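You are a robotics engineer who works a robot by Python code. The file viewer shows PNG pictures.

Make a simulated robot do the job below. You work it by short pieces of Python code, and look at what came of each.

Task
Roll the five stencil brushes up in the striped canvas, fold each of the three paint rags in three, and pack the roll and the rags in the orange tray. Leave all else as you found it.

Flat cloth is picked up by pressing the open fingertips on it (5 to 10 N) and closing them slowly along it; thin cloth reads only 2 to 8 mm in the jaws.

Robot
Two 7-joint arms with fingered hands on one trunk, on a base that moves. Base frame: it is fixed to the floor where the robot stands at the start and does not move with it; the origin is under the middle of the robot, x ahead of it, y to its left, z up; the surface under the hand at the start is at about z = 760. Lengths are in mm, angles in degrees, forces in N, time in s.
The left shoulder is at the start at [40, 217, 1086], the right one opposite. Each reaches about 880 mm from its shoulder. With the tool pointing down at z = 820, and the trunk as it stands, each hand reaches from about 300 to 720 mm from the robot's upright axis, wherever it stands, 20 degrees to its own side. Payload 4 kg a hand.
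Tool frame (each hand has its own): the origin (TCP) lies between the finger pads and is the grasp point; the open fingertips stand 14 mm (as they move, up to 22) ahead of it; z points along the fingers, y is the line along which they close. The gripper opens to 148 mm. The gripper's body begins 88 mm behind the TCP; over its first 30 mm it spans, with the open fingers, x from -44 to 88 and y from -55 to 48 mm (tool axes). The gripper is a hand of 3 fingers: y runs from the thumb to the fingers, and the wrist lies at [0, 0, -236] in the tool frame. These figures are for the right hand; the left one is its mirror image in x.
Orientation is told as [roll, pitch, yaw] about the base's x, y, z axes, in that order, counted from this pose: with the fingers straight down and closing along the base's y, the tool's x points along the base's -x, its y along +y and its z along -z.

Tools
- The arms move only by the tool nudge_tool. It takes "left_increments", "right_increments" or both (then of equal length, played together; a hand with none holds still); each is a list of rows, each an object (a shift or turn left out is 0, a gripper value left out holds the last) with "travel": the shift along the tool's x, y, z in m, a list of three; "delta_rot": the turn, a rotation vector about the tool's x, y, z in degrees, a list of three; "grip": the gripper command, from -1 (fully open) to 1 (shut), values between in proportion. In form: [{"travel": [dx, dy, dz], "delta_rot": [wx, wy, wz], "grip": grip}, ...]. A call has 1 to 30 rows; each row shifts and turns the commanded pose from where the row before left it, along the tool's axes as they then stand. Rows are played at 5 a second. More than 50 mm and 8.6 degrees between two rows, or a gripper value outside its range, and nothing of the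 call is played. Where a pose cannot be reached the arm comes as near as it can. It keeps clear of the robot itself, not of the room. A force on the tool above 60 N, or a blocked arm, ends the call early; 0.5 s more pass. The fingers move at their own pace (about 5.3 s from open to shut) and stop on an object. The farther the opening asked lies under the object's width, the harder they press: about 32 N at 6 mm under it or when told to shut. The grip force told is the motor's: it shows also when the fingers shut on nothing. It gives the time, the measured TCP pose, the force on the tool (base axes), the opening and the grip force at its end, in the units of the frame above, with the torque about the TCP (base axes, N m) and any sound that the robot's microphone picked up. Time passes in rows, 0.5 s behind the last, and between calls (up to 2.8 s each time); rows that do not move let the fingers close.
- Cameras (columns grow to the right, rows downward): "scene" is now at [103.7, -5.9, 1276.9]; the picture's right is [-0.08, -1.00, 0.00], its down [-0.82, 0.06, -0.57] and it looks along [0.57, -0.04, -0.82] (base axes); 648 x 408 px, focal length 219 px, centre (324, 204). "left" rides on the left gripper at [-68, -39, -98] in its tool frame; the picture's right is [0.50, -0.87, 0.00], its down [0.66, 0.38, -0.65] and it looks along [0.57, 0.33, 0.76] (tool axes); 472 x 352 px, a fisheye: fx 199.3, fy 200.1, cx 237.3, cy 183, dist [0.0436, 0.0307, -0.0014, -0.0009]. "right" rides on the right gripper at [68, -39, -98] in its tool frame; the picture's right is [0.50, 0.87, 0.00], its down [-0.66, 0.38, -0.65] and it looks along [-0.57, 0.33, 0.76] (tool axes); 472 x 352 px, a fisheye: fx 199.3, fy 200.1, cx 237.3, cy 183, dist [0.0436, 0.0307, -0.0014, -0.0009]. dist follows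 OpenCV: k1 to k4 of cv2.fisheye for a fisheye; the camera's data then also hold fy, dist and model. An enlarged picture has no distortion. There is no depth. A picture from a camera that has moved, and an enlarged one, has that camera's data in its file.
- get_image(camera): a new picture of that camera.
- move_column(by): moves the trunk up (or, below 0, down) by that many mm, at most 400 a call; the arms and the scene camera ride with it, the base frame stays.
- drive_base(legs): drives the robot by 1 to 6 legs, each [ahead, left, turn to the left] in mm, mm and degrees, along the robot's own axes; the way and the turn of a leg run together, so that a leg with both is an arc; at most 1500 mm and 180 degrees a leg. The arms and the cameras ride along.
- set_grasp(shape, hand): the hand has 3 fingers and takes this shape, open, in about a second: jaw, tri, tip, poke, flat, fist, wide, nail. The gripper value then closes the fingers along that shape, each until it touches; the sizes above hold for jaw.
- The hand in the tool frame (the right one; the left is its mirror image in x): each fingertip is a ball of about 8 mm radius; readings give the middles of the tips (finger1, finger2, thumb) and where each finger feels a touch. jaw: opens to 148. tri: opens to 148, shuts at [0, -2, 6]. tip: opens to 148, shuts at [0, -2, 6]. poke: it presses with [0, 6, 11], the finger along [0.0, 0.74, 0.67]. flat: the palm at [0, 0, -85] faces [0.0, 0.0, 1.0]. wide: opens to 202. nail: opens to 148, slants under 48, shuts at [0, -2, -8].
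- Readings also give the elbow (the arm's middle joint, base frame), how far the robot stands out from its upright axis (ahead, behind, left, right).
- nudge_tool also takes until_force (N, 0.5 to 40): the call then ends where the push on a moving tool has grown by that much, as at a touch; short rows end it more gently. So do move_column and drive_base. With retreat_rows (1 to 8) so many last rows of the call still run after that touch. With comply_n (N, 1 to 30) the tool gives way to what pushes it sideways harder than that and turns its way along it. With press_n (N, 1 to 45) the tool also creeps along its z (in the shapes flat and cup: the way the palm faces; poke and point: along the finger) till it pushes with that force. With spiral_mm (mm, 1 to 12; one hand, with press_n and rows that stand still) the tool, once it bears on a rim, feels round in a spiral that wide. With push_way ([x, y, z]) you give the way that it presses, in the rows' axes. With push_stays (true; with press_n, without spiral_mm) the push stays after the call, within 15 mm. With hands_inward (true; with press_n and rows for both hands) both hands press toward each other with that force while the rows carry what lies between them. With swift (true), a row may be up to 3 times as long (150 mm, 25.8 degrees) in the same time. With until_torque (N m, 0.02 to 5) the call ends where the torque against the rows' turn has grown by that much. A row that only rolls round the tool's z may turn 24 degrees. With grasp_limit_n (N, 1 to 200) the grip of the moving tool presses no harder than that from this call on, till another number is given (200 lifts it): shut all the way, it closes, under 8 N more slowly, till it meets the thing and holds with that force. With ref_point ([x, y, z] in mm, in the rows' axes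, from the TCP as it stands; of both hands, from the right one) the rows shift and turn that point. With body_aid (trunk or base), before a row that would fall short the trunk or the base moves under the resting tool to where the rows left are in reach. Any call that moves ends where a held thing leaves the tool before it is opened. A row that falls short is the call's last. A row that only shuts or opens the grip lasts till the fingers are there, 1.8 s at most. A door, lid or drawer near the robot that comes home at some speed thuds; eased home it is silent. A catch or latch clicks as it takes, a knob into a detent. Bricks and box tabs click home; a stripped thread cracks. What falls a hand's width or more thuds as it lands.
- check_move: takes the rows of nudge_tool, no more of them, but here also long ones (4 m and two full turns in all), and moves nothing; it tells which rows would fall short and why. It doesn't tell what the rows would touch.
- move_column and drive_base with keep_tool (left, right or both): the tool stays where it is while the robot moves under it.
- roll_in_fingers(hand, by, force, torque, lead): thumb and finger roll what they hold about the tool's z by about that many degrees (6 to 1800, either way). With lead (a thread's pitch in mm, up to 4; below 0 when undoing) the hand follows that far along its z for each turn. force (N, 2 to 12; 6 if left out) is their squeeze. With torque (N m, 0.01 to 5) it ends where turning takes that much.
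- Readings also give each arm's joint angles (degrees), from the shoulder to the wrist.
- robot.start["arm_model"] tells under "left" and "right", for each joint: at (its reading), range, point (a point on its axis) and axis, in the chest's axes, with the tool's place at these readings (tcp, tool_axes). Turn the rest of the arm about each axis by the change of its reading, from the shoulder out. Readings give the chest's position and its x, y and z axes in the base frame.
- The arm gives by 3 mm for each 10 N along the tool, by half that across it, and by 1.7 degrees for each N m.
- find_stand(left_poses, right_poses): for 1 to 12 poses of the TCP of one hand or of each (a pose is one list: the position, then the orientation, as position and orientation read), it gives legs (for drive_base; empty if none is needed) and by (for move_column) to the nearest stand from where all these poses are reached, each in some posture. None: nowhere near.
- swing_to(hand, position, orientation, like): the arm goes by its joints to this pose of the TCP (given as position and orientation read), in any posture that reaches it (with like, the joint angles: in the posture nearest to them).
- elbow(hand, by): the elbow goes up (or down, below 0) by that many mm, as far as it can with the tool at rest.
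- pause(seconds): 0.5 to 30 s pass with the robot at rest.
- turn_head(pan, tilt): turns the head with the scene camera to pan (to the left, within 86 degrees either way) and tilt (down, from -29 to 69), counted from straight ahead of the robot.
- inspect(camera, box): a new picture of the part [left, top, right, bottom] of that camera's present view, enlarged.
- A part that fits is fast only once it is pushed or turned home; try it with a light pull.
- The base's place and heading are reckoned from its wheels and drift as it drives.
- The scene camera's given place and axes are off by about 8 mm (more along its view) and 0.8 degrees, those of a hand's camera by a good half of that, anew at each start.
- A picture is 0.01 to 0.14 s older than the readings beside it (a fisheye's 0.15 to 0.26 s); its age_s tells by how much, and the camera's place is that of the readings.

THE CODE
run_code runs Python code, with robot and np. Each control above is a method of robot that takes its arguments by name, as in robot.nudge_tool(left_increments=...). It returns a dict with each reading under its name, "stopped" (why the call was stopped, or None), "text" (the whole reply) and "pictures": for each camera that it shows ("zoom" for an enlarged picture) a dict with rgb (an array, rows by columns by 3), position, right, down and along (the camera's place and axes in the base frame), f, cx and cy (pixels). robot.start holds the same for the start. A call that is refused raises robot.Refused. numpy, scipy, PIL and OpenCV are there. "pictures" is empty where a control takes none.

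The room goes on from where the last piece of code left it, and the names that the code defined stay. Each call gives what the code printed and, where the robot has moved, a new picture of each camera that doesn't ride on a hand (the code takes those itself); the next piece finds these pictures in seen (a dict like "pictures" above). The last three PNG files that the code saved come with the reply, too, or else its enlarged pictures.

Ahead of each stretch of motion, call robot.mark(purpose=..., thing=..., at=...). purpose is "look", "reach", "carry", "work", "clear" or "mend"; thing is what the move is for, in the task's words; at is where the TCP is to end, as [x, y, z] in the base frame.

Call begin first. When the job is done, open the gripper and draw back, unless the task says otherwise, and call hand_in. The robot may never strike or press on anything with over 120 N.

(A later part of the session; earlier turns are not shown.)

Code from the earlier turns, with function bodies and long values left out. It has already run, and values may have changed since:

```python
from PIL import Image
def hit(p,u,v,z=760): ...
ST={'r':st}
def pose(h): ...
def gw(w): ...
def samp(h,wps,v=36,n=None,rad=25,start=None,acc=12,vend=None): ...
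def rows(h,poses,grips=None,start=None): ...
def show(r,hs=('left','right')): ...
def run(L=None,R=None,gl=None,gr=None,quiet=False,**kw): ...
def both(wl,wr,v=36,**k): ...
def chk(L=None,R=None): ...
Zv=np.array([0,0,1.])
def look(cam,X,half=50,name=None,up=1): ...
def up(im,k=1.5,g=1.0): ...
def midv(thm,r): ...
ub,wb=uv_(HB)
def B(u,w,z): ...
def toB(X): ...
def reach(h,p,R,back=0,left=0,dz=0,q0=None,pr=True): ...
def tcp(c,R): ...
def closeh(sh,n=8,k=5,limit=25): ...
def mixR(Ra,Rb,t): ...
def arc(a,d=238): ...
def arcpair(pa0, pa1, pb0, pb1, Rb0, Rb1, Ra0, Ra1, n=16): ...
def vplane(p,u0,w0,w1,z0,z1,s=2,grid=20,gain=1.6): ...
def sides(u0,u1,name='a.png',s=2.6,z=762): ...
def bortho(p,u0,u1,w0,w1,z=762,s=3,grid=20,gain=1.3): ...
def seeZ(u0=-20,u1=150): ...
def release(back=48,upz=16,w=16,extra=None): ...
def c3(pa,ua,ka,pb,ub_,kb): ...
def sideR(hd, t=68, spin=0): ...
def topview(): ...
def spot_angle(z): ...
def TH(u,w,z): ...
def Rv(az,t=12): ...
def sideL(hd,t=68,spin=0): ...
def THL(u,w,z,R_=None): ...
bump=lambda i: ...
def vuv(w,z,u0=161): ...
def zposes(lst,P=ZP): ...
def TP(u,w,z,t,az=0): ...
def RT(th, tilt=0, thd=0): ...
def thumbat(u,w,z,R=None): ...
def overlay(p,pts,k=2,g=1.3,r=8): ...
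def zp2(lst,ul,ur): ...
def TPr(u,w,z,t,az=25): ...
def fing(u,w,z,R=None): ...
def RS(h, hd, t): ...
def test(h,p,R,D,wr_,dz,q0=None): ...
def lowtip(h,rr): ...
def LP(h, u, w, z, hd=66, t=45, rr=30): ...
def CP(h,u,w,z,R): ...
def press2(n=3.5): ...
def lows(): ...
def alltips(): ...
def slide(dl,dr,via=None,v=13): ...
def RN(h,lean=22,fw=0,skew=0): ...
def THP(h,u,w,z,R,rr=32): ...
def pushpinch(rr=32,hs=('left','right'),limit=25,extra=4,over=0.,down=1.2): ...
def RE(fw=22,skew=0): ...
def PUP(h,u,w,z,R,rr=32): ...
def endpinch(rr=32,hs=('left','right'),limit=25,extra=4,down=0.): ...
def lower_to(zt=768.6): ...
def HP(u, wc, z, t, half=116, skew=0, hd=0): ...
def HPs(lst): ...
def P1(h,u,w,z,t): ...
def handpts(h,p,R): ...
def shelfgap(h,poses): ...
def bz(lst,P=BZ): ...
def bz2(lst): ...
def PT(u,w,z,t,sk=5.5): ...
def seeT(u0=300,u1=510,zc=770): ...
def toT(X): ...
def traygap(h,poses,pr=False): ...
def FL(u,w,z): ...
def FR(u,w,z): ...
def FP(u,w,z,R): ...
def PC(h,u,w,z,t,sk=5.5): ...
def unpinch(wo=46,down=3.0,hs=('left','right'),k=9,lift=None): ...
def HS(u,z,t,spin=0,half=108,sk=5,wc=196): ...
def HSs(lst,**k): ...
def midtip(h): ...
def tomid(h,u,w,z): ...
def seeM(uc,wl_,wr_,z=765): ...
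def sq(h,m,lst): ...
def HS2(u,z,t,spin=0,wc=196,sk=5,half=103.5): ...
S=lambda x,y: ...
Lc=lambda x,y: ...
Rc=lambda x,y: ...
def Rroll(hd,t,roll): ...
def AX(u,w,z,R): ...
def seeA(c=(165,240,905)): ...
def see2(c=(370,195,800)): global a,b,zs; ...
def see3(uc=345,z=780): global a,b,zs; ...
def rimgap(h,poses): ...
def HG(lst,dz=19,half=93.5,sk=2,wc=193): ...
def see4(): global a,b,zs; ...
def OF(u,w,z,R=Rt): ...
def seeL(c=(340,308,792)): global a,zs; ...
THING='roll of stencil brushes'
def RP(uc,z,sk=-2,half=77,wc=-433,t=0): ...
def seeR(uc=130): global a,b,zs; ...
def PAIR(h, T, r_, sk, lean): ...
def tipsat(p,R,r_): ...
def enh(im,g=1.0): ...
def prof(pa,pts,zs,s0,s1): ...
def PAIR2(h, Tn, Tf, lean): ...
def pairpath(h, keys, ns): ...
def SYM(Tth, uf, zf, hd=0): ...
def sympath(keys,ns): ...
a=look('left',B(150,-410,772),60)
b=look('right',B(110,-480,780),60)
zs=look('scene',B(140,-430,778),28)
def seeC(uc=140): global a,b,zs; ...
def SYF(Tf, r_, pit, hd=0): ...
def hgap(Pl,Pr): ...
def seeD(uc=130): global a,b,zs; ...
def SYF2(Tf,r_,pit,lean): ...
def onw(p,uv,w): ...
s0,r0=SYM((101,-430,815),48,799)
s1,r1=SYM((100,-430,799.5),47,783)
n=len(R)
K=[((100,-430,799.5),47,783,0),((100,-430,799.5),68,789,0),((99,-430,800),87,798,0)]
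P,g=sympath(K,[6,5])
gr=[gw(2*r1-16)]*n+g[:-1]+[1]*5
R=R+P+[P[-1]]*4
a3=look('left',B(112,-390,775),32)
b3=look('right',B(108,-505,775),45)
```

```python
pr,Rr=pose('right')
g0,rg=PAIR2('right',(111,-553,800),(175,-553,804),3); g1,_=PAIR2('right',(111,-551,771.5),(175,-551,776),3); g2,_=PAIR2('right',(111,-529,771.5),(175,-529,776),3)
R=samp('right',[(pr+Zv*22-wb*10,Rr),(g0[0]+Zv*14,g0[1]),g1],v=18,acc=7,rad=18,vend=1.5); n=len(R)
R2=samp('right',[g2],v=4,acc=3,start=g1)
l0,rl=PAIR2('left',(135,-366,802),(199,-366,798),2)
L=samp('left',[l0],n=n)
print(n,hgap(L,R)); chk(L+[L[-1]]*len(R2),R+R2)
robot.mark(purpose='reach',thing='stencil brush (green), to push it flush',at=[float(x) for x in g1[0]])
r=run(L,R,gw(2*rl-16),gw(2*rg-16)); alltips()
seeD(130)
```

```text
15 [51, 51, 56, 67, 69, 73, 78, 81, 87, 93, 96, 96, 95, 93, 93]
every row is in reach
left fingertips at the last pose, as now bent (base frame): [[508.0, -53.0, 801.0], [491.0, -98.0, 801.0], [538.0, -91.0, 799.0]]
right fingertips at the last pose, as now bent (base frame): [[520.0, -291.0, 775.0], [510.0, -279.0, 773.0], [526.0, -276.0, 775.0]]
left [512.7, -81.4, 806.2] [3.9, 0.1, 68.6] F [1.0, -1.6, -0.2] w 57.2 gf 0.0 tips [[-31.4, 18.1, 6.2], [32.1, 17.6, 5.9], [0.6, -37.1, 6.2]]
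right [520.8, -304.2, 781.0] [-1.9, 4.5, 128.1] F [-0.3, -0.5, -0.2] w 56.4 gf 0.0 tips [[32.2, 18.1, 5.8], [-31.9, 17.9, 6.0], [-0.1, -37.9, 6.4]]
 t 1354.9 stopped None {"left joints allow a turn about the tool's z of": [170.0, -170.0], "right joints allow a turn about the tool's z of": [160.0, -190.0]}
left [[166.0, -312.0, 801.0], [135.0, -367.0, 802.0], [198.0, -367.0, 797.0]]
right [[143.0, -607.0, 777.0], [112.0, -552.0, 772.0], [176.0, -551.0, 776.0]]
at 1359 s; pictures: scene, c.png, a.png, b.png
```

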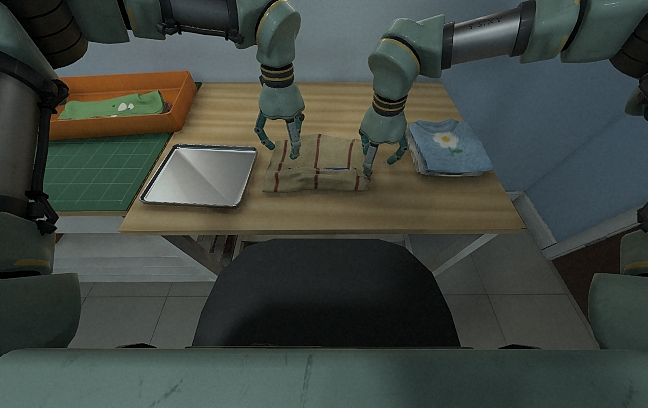

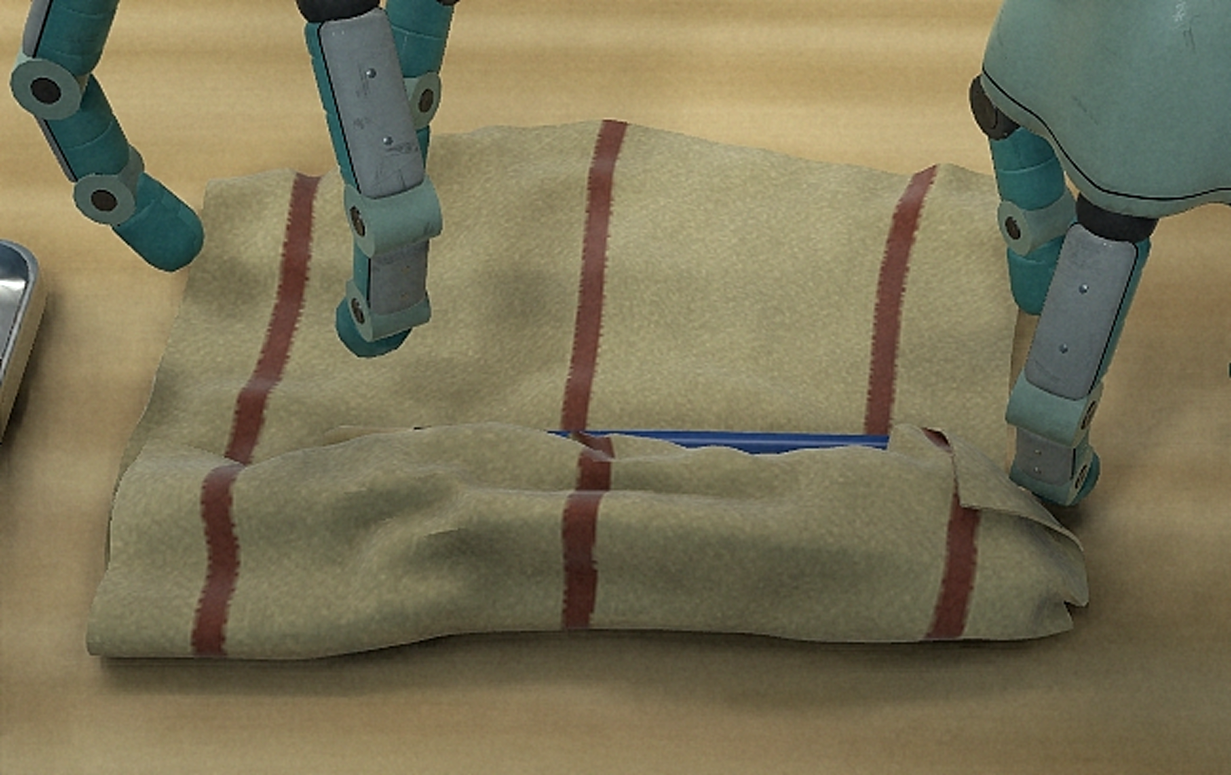

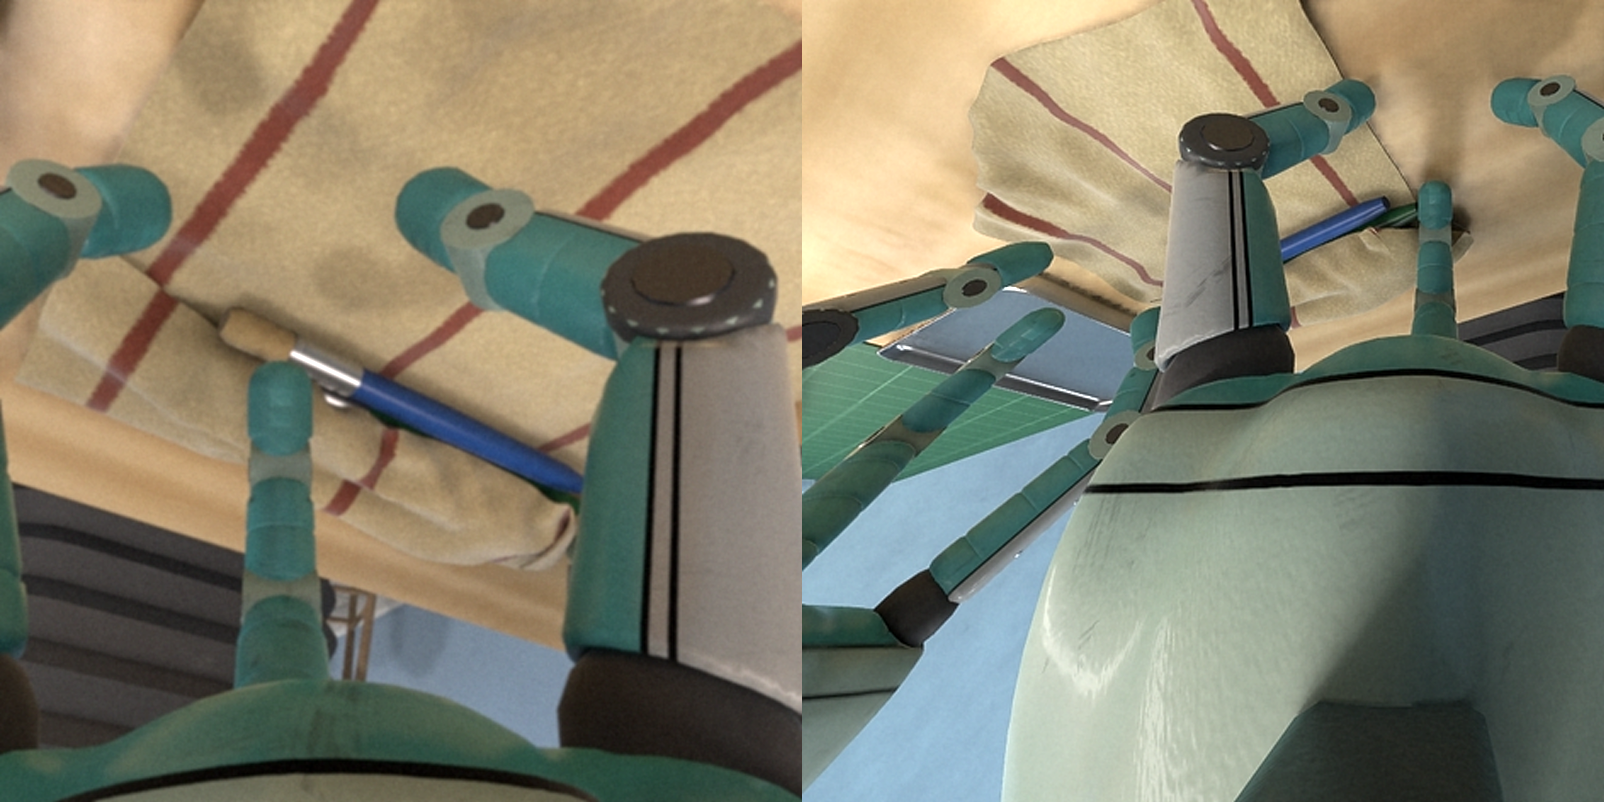

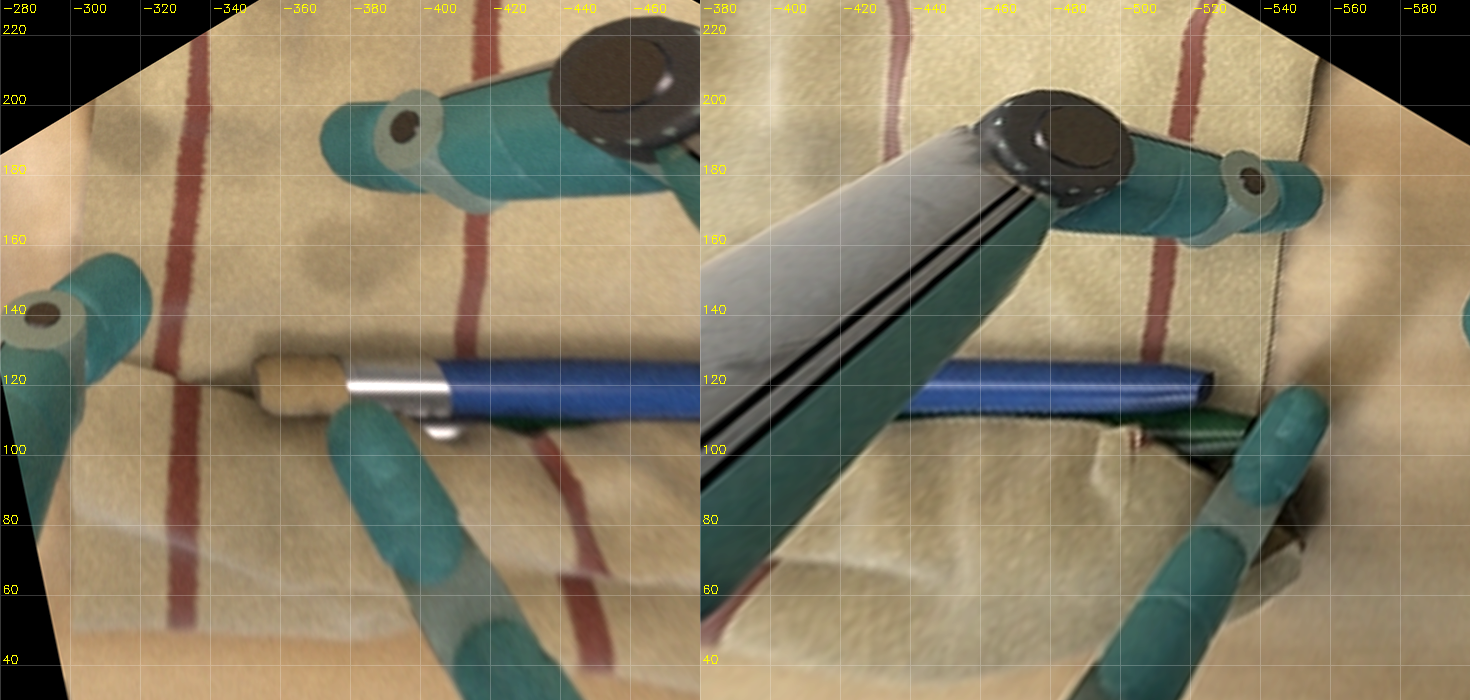

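```python
g1b,_=PAIR2('right',(107,-547,771.3),(171,-547,776),3); g2,_=PAIR2('right',(107,-529.5,771.3),(171,-529.5,776),3)
R=samp('right',[g1b,g2],v=4,acc=3,rad=2)
robot.mark(purpose='work',thing='stencil brush (green), to push it flush',at=[float(x) for x in g2[0]])
r=run(None,R,until_force=6); alltips()
g3,_=PAIR2('right',(122,-538,776),(186,-538,778),3); g4,_=PAIR2('right',(138,-530,778),(202,-530,778),3); g5,_=PAIR2('right',(136,-503,776),(200,-503,774),2.5)
l1,_=PAIR2('left',(136,-366,777),(200,-366,774),2.5)
L,R=both([l1],[g3,g4,g5],v=8,acc=4,rad=6)
robot.mark(purpose='reach',thing=THING,at=[float(x) for x in g5[0]])
r=run(L,R); alltips()
seeD(130)
```

```text
right [513.8, -282.8, 780.5] [-2.3, 4.7, 128.0] F [0.5, -2.0, -0.5] w 56.4 gf 0.0 tips [[32.2, 18.1, 5.8], [-31.9, 17.9, 6.0], [-0.1, -37.9, 6.4]]
 t 1361.2 stopped None {"right joints allow a turn about the tool's z of": [190.0, -190.0]}
left [[167.0, -312.0, 802.0], [135.0, -367.0, 802.0], [198.0, -367.0, 798.0]]
right [[139.0, -585.0, 777.0], [108.0, -529.0, 771.0], [172.0, -529.0, 776.0]]
left [514.1, -80.7, 782.3] [3.8, -0.5, 68.6] F [1.5, -1.6, 0.6] w 57.2 gf 0.0 tips [[-31.4, 18.1, 6.2], [32.1, 17.6, 5.9], [0.6, -37.1, 6.2]]
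right [539.2, -251.7, 782.1] [2.9, 1.5, 128.7] F [-0.5, -0.5, -0.9] w 56.2 gf 0.1 tips [[32.2, 18.1, 5.8], [-31.9, 17.9, 6.0], [-0.1, -37.9, 6.4]]
 t 1364.2 stopped None {'left_touch': [None, [35.3, 24.2, 10.9], None], "left joints allow a turn about the tool's z of": [170.0, -170.0], "right joints allow a turn about the tool's z of": [170.0, -170.0]}
left [[168.0, -311.0, 778.0], [137.0, -367.0, 777.0], [200.0, -366.0, 774.0]]
right [[169.0, -558.0, 778.0], [137.0, -502.0, 776.0], [201.0, -502.0, 774.0]]
at 1364 s; pictures: scene, c.png, a.png, b.png
```

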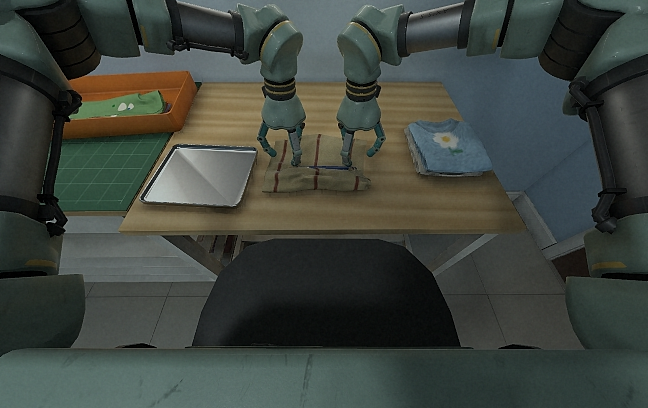

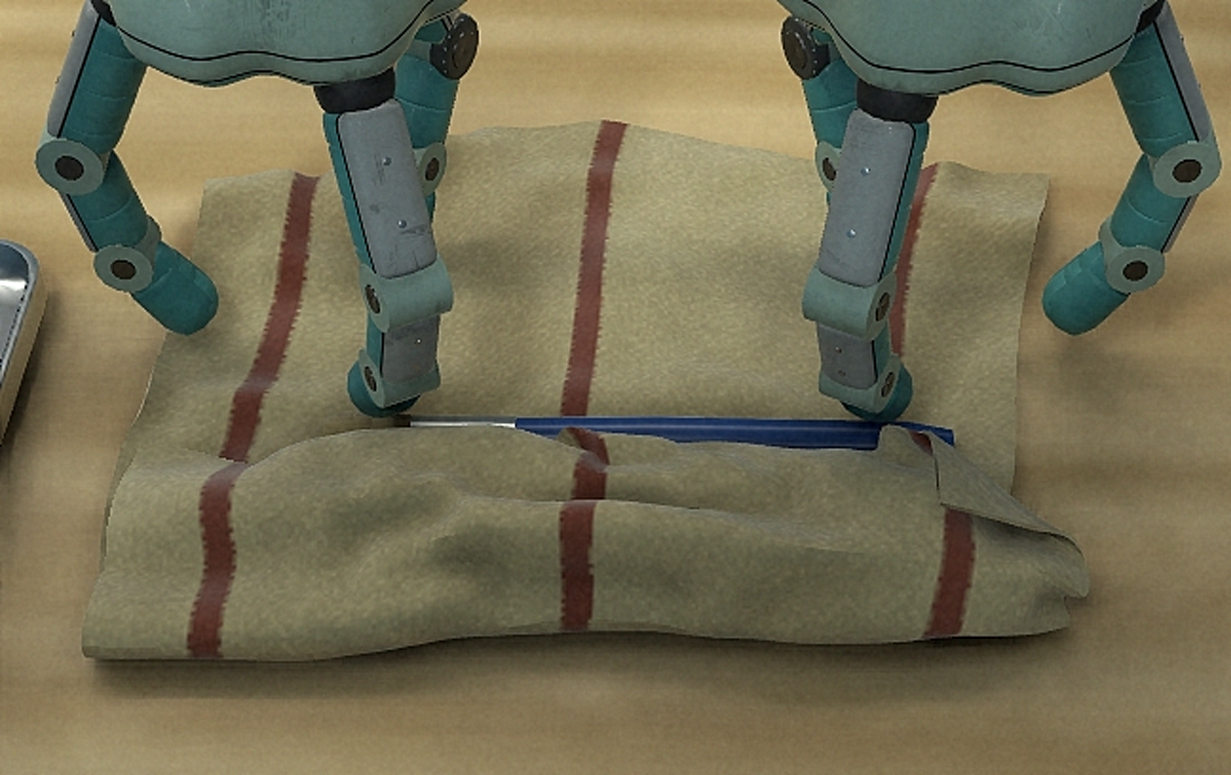

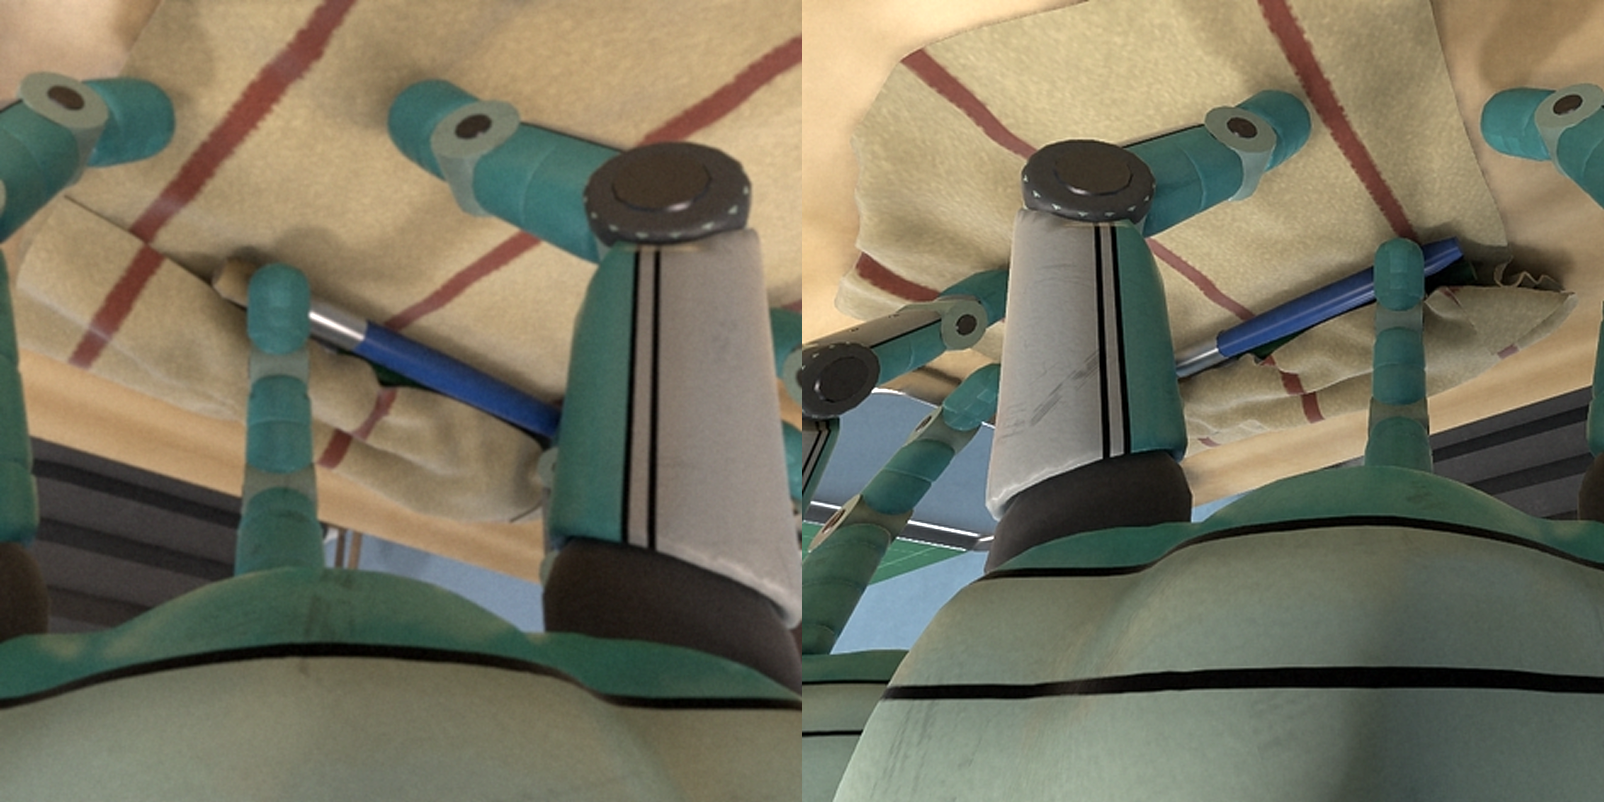

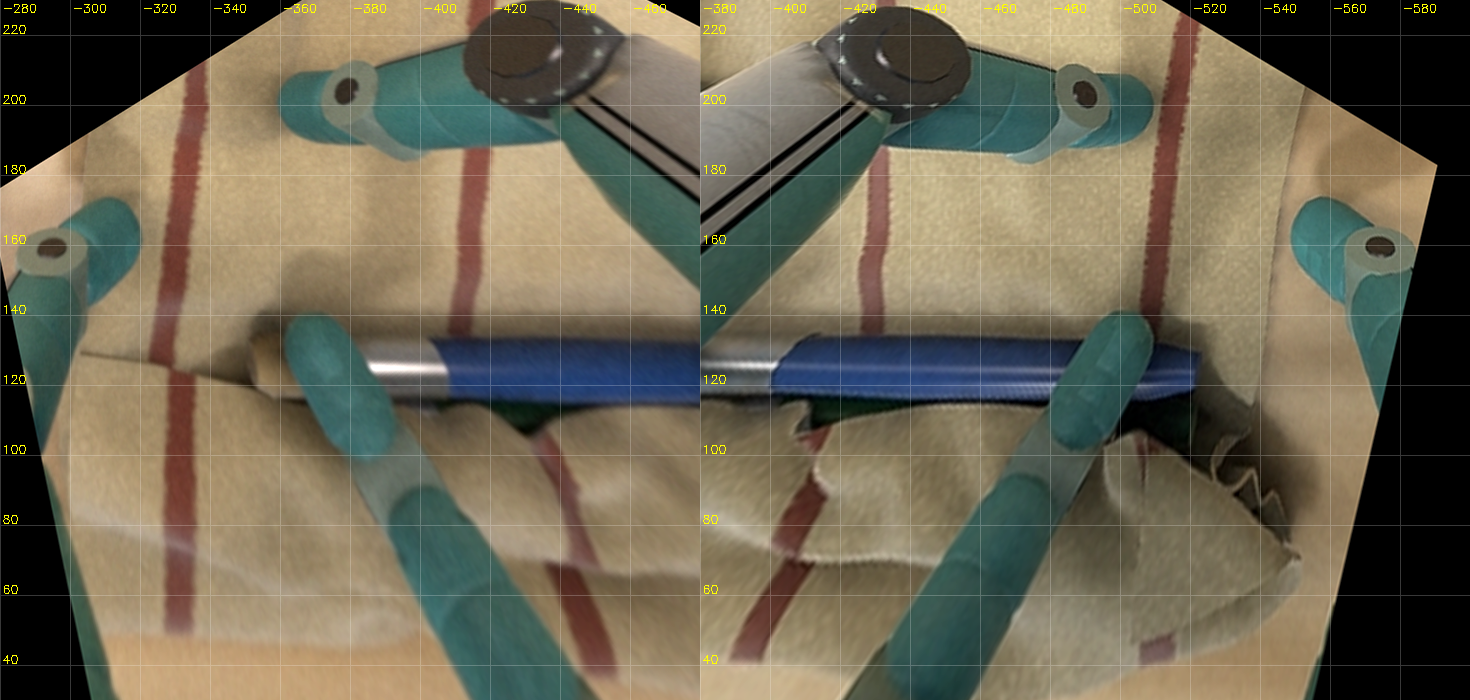

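```python
KL=[((137,-367,777),(200,-366,774),2.5),((142,-366,775),(206,-366,772),3),((141,-366,771.5),(205,-366,767.0),3.5),((135,-366,771.3),(240,-369,766.4),3),((135,-366,771.3),(240,-369,766.4),3)]
KR=[((137,-502,776),(201,-502,774),2.5),((142,-502,775),(206,-502,772),3),((141,-502,771.5),(205,-502,767.0),3.5),((135,-502,771.3),(244,-508,766.4),3),((135,-502,771.3),(244,-508,766.4),3)]
L,gl=pairpath('left',KL,[1,3,11,1]); R,gr=pairpath('right',KR,[1,3,11,1])
robot.mark(purpose='work',thing=THING,at=[float(x) for x in L[-1][0]])
r=run(L,R,gl,gr); alltips(); PLc=L[-1]; PRc=R[-1]
seeD(140)
```

```text
left [533.3, -69.0, 778.4] [3.0, -1.7, 66.6] F [0.9, -3.3, 4.6] w 106.2 gf 0.0 tips [[-53.0, 30.3, 6.2], [52.6, 30.6, 5.4], [0.9, -63.5, 6.5]]
right [561.2, -263.2, 778.2] [3.3, 1.1, 125.4] F [0.2, -0.5, 2.4] w 112.2 gf 0.0 tips [[54.6, 31.1, 5.2], [-53.9, 31.2, 5.9], [-0.2, -67.0, 6.0]]
 t 1368.1 stopped None {"left joints allow a turn about the tool's z of": [170.0, -170.0], "right joints allow a turn about the tool's z of": [170.0, -170.0]}
left [[191.0, -278.0, 775.0], [135.0, -367.0, 773.0], [242.0, -373.0, 769.0]]
right [[185.0, -598.0, 776.0], [136.0, -502.0, 773.0], [248.0, -505.0, 768.0]]
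at 1368 s; pictures: scene, c.png, a.png, b.png
```

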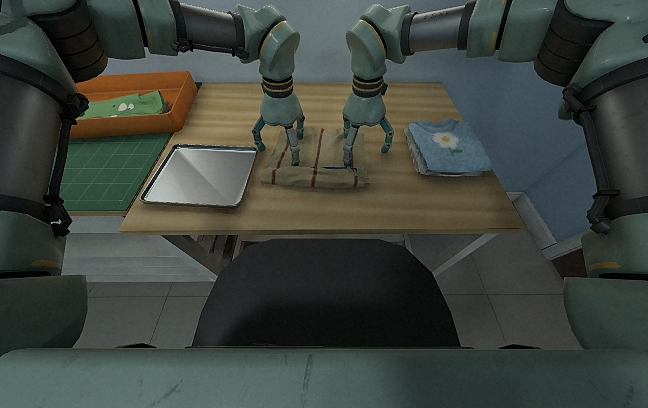

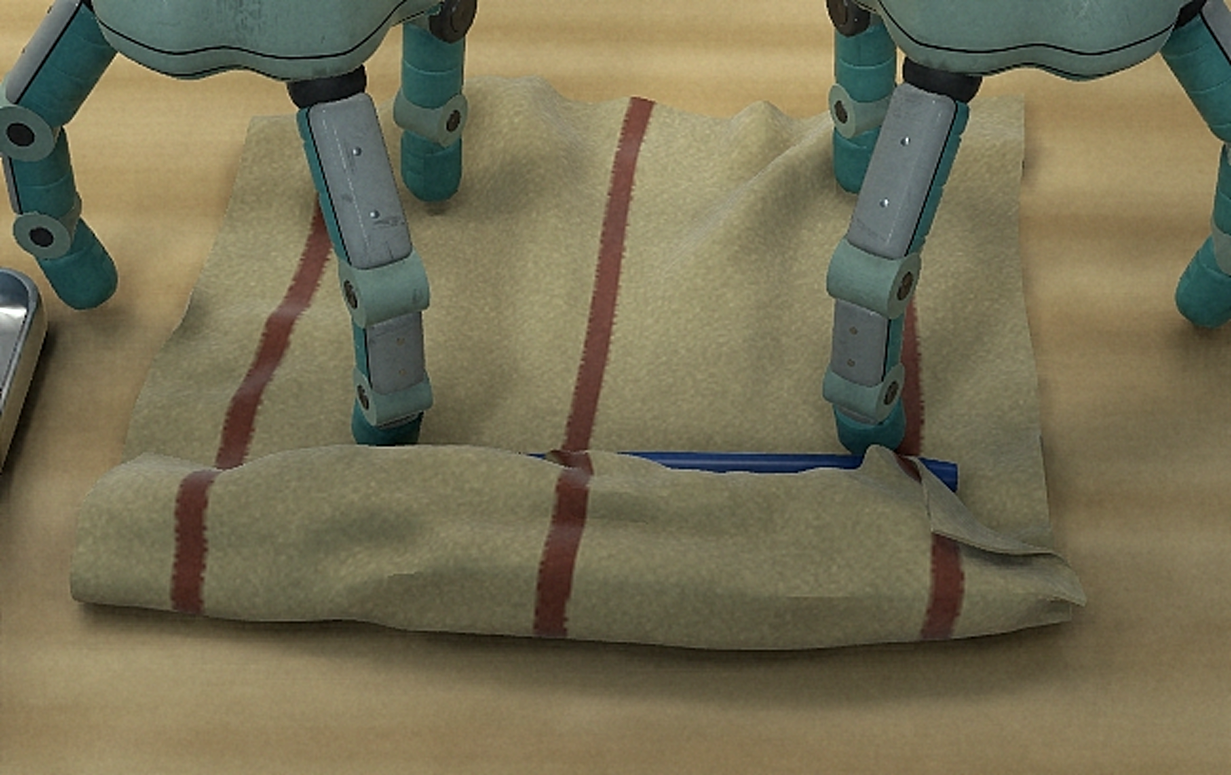

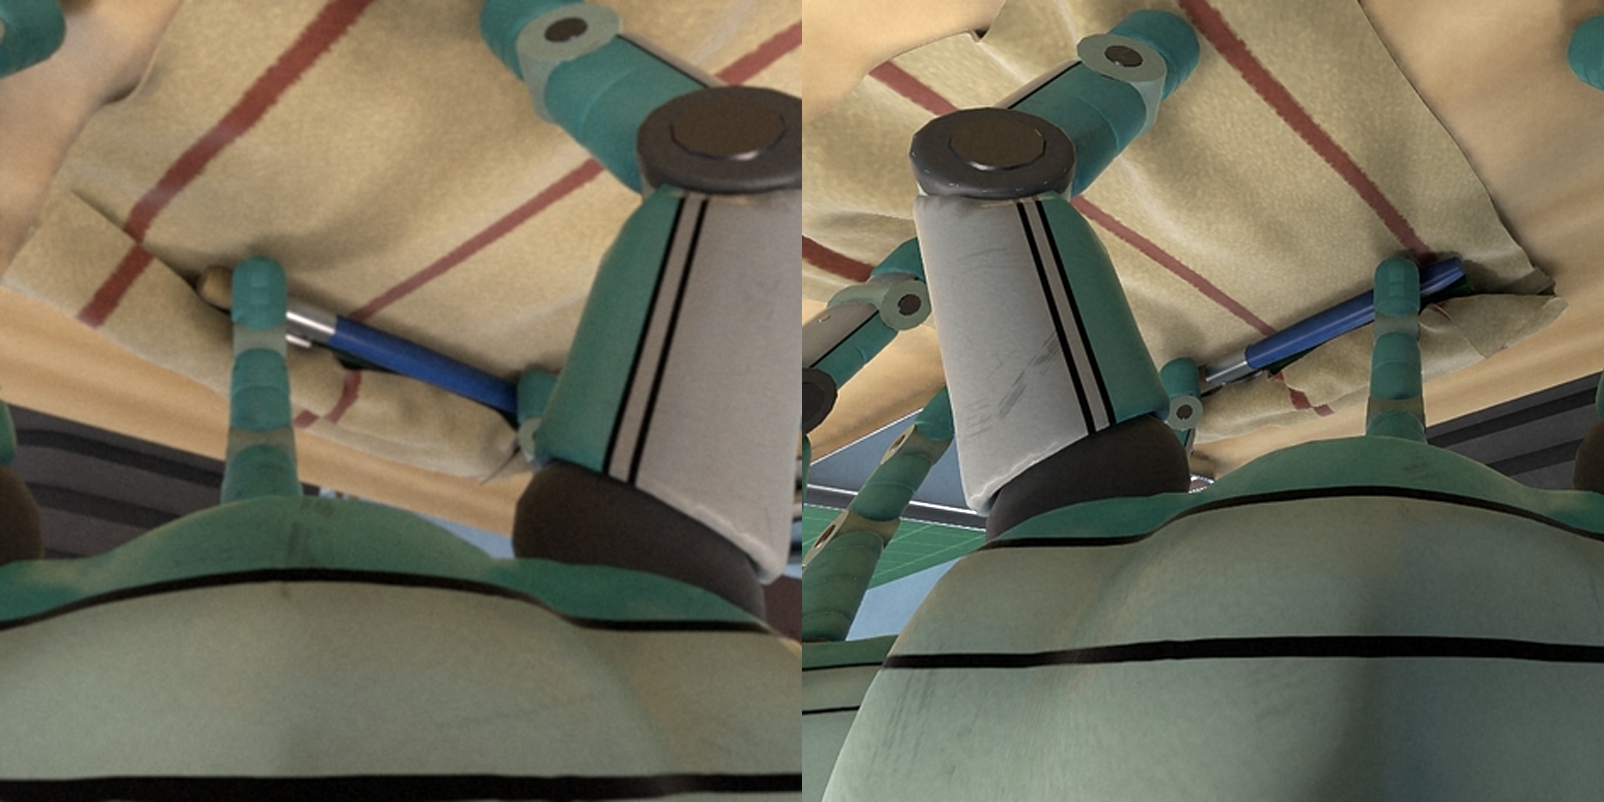

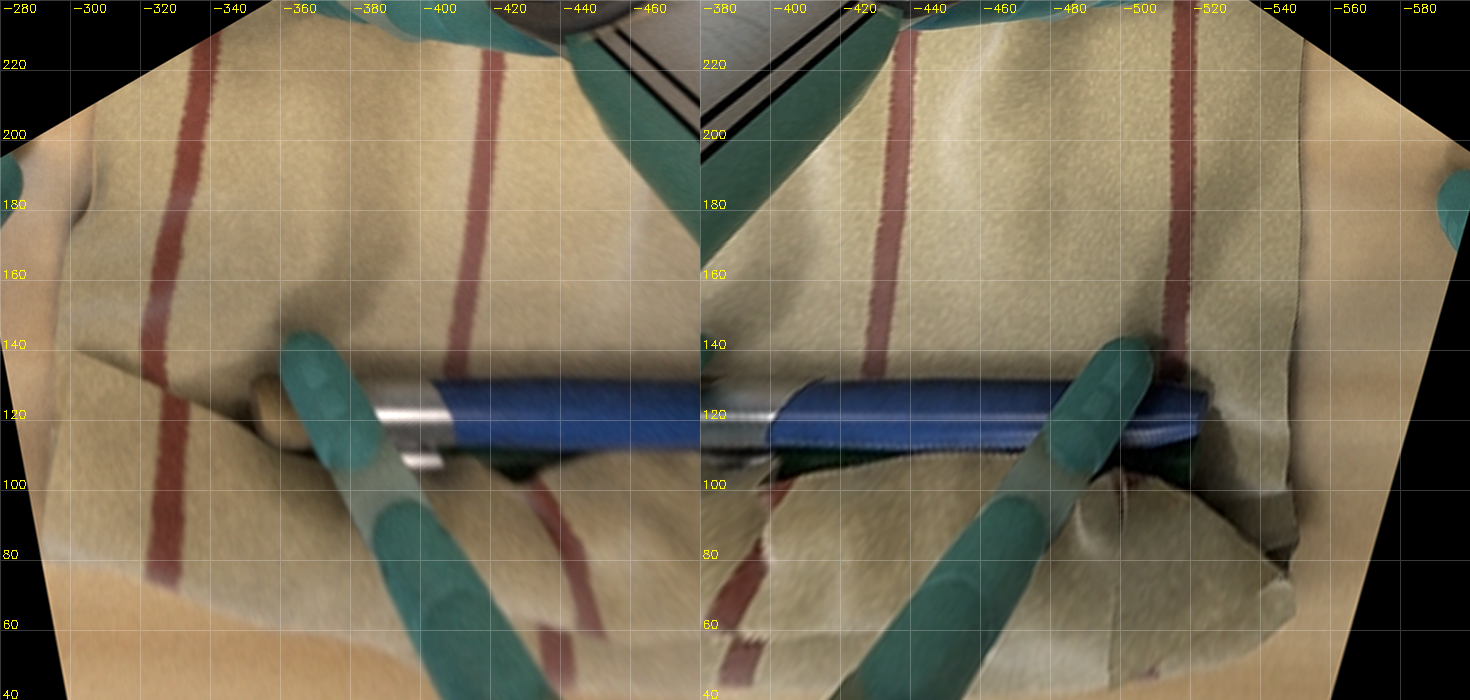

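```python
for q,z in [((550,637),772),((188,612),770),((938,638),772),((760,650),772),((640,100),762),((252,118),762),((1023,98),762)]: print(q,toB(hit(zs,*S(*q),z)).round())
print(prof(a,[Lc(*p) for p in [(352,375),(350,395),(340,410),(332,418),(312,415),(300,425)]],zs,S(572,480),S(550,630)))
```

```text
(550, 637) [  61. -416.  772.]
(188, 612) [  71. -323.  770.]
(938, 638) [  61. -514.  772.]
(760, 650) [  57. -469.  772.]
(640, 100) [ 286. -437.  762.]
(252, 118) [ 277. -314.  762.]
(1023, 98) [ 288. -559.  762.]
[[ 114. -421.  779.]
 [ 111. -422.  785.]
 [ 105. -421.  788.]
 [ 100. -421.  789.]
 [  89. -420.  784.]
 [  81. -419.  786.]]
at 1368 s; pictures: none, as the robot has not moved
```

```python
KL=[((135,-366,771.3),(240,-369,766.4),3),((134,-366,771.3),(256,-367,766.0),4),((134,-366,771.3),(256,-367,766.0),4)]
KR=[((135,-502,771.3),(244,-508,766.4),3),((134,-502,771.3),(266,-510,765.6),2),((134,-502,771.3),(266,-510,765.6),2)]
L,gl=pairpath('left',KL,[6,1]); R,gr=pairpath('right',KR,[6,1])
print(tipsat(*L[-1],70.4),tipsat(*R[-1],76.4))
robot.mark(purpose='work',thing=THING,at=[float(x) for x in L[-1][0]])
r=robot.nudge_tool(left_increments=rows('left',L,gl,start=PLc),right_increments=rows('right',R,gr,start=PRc)); ST['r']=r; show(r); alltips()
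PLc=L[-1]; PRc=R[-1]
seeD(140)
```

```text
[[134.0, -366.0, 771.0], [196.0, -261.0, 776.0], [256.0, -367.0, 766.0]] [[193.0, -620.0, 772.0], [134.0, -502.0, 771.0], [266.0, -510.0, 766.0]]
left [538.5, -62.3, 779.0] [3.4, -2.7, 67.6] F [-0.3, -2.4, 4.3] w 127.0 gf 0.1 tips [[-61.2, 35.5, 6.1], [60.0, 35.0, 6.3], [0.1, -75.6, 4.7]]
right [571.8, -269.6, 776.8] [2.8, 0.4, 124.9] F [-0.5, 0.8, 3.0] w 137.8 gf 0.1 tips [[65.5, 37.6, 5.7], [-66.1, 38.1, 6.4], [0.4, -80.0, 4.6]]
 t 1370.1 stopped None {"left joints allow a turn about the tool's z of": [160.0, -180.0], "right joints allow a turn about the tool's z of": [170.0, -170.0]}
left [[196.0, -262.0, 778.0], [134.0, -366.0, 772.0], [260.0, -371.0, 770.0]]
right [[193.0, -619.0, 773.0], [134.0, -501.0, 772.0], [270.0, -508.0, 768.0]]
at 1370 s; pictures: scene, c.png, a.png, b.png
```

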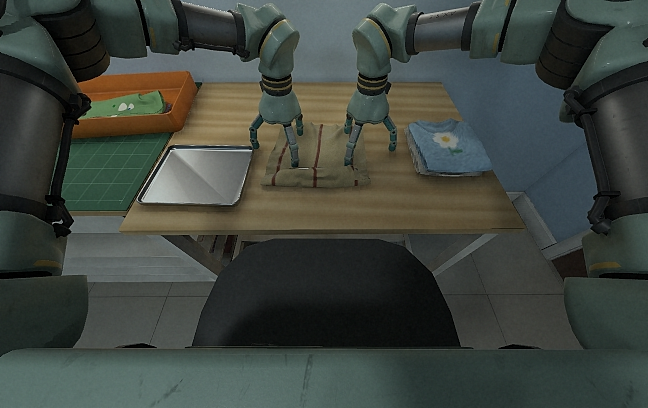

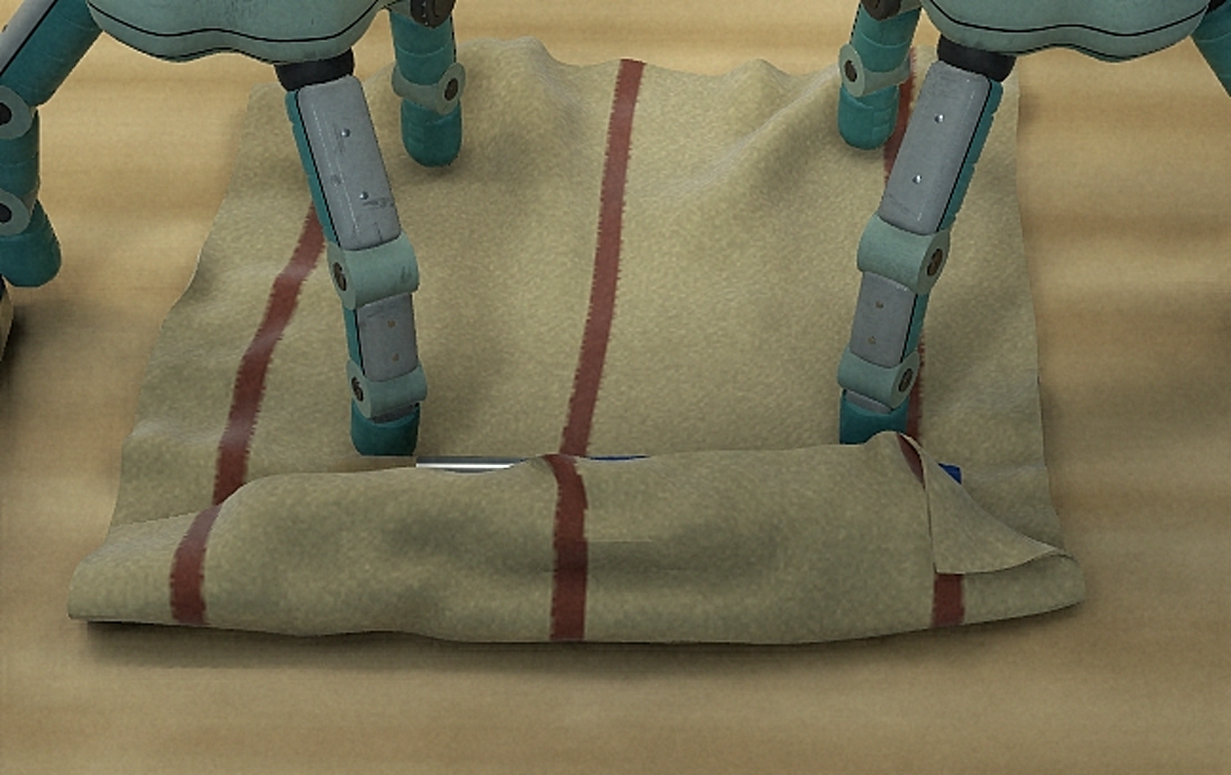

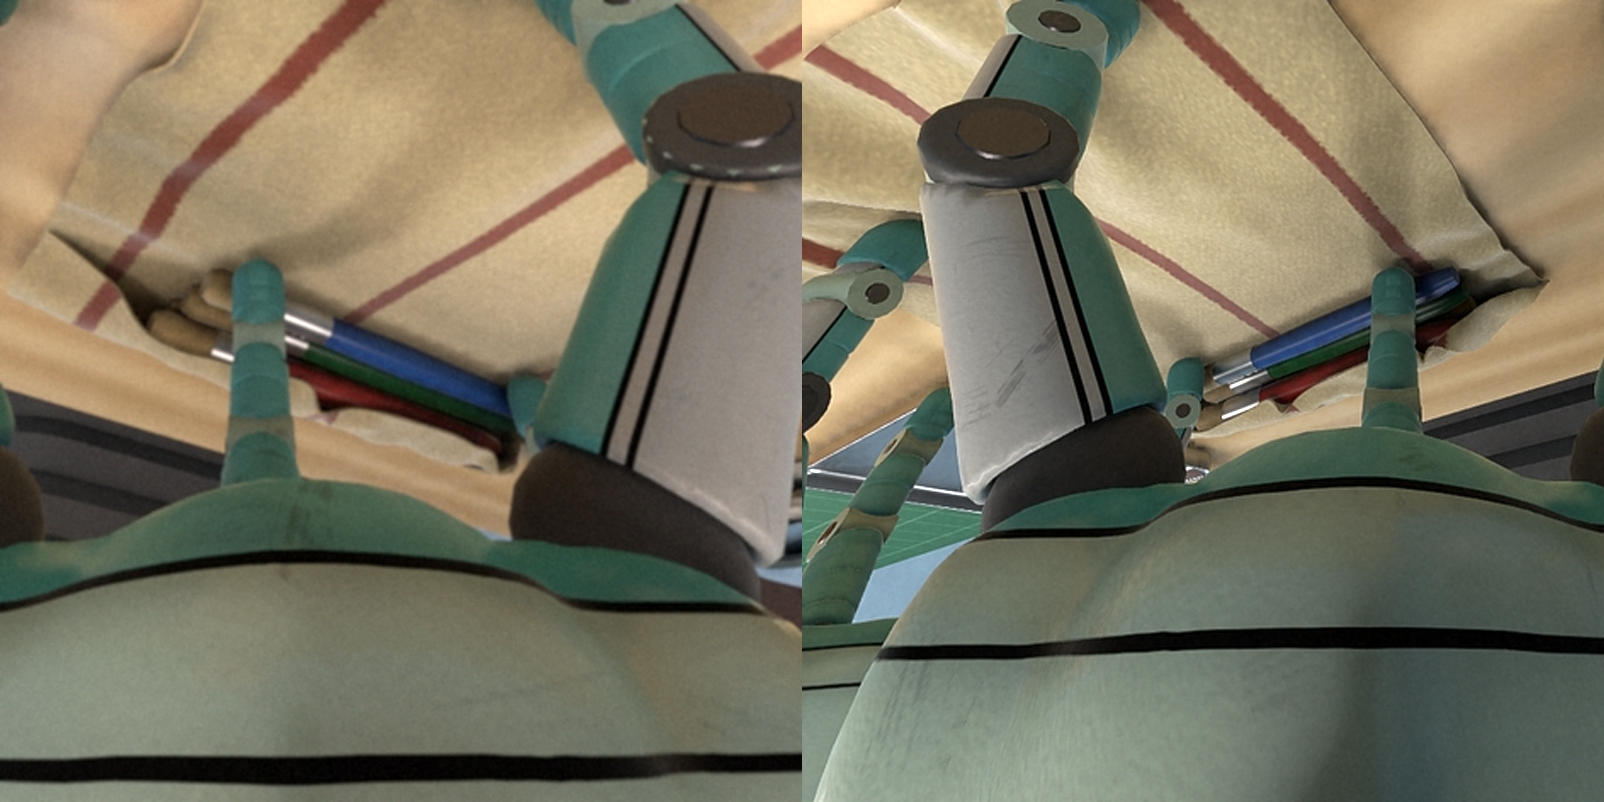

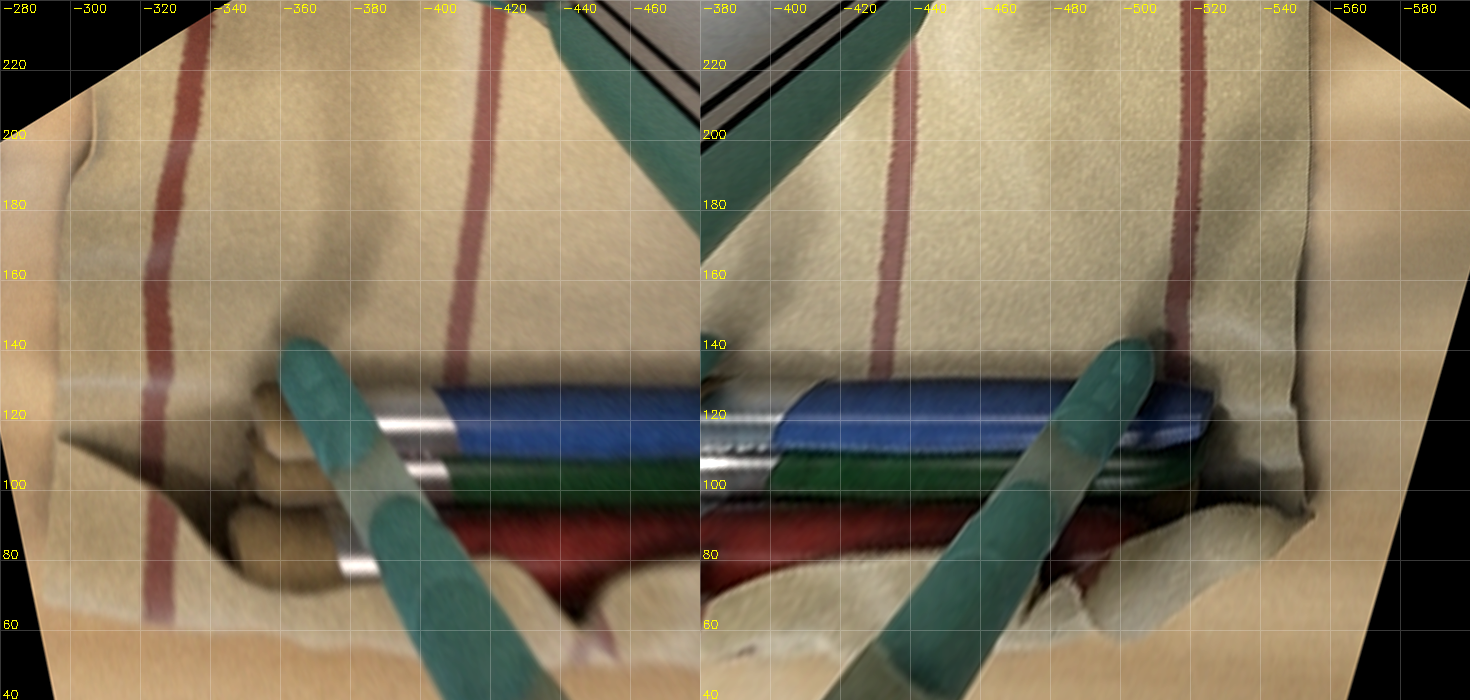

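```python
pl,Rl=pose('left'); pr,Rr=pose('right')
HL=AX(268,-344,808,RT(0,0,0)); HR=AX(278,-528,808,RT(0,0,0))
L,R=both([(pl+Zv*26+ub*8-wb*4,Rl),HL],[(pr+Zv*26+ub*8,Rr),HR],v=11,acc=5,rad=14); n=len(L); print(n,hgap(L,R),shelfgap('left',L)); chk(L,R)
pad=max(0,19-n); L+=[L[-1]]*pad; R+=[R[-1]]*pad; n=len(L)
robot.mark(purpose='reach',thing='striped canvas (tail corners)',at=[float(x) for x in HL[0]])
r=run(L,R,[None]*2+[gw(40)]*(n-2),[None]*2+[gw(40)]*(n-2)); alltips()
def seeT(uc=200):
    global zs,a,b
    zs=look('scene',B(uc,-433,770),52); Image.fromarray(up(zs['rgb'],1.9,1.45)).save('c.png')
    a=look('left',B(uc+60,-345,765),130); b=look('right',B(uc+60,-525,765),130)
    Image.fromarray(np.hstack([up(a['rgb'],1.7,1.3),up(b['rgb'],1.7,1.3)])).save('a.png')
    Image.fromarray(np.hstack([bortho(a,uc-60,uc+140,-460,-260,z=762,s=3.5,gain=1.3),bortho(b,uc-60,uc+140,-610,-410,z=762,s=3.5,gain=1.3)])).save('b.png')
seeT()
```

```text
19 [63, 62, 60, 59, 60, 61, 62, 64, 65, 66, 67, 66, 66, 65, 65, 65, 65, 65, 65] 52
every row is in reach
left fingertips at the last pose, as now bent (base frame): [[568.0, -6.0, 805.0], [587.0, -125.0, 805.0], [688.0, -50.0, 805.0]]
right fingertips at the last pose, as now bent (base frame): [[620.0, -314.0, 806.0], [601.0, -184.0, 806.0], [727.0, -232.0, 806.0]]
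left [612.8, -61.1, 810.6] [0.9, -0.4, 98.1] F [-0.1, -1.6, 0.0] w 39.0 gf 0.1 tips [[-24.8, 14.0, 6.0], [24.7, 14.2, 6.2], [-0.1, -28.3, 6.1]]
right [648.0, -243.5, 811.5] [0.3, 0.1, 98.4] F [-0.3, -0.9, -0.8] w 39.2 gf 0.2 tips [[24.2, 14.4, 6.4], [-23.5, 14.5, 5.3], [-0.3, -28.1, 5.9]]
 t 1375.0 stopped None {"left joints allow a turn about the tool's z of": [180.0, -160.0], "right joints allow a turn about the tool's z of": [160.0, -170.0]}
left [[255.0, -318.0, 805.0], [254.0, -367.0, 804.0], [297.0, -343.0, 804.0]]
right [[263.0, -553.0, 805.0], [263.0, -505.0, 806.0], [305.0, -528.0, 805.0]]
at 1375 s; pictures: scene, c.png, a.png, b.png
```

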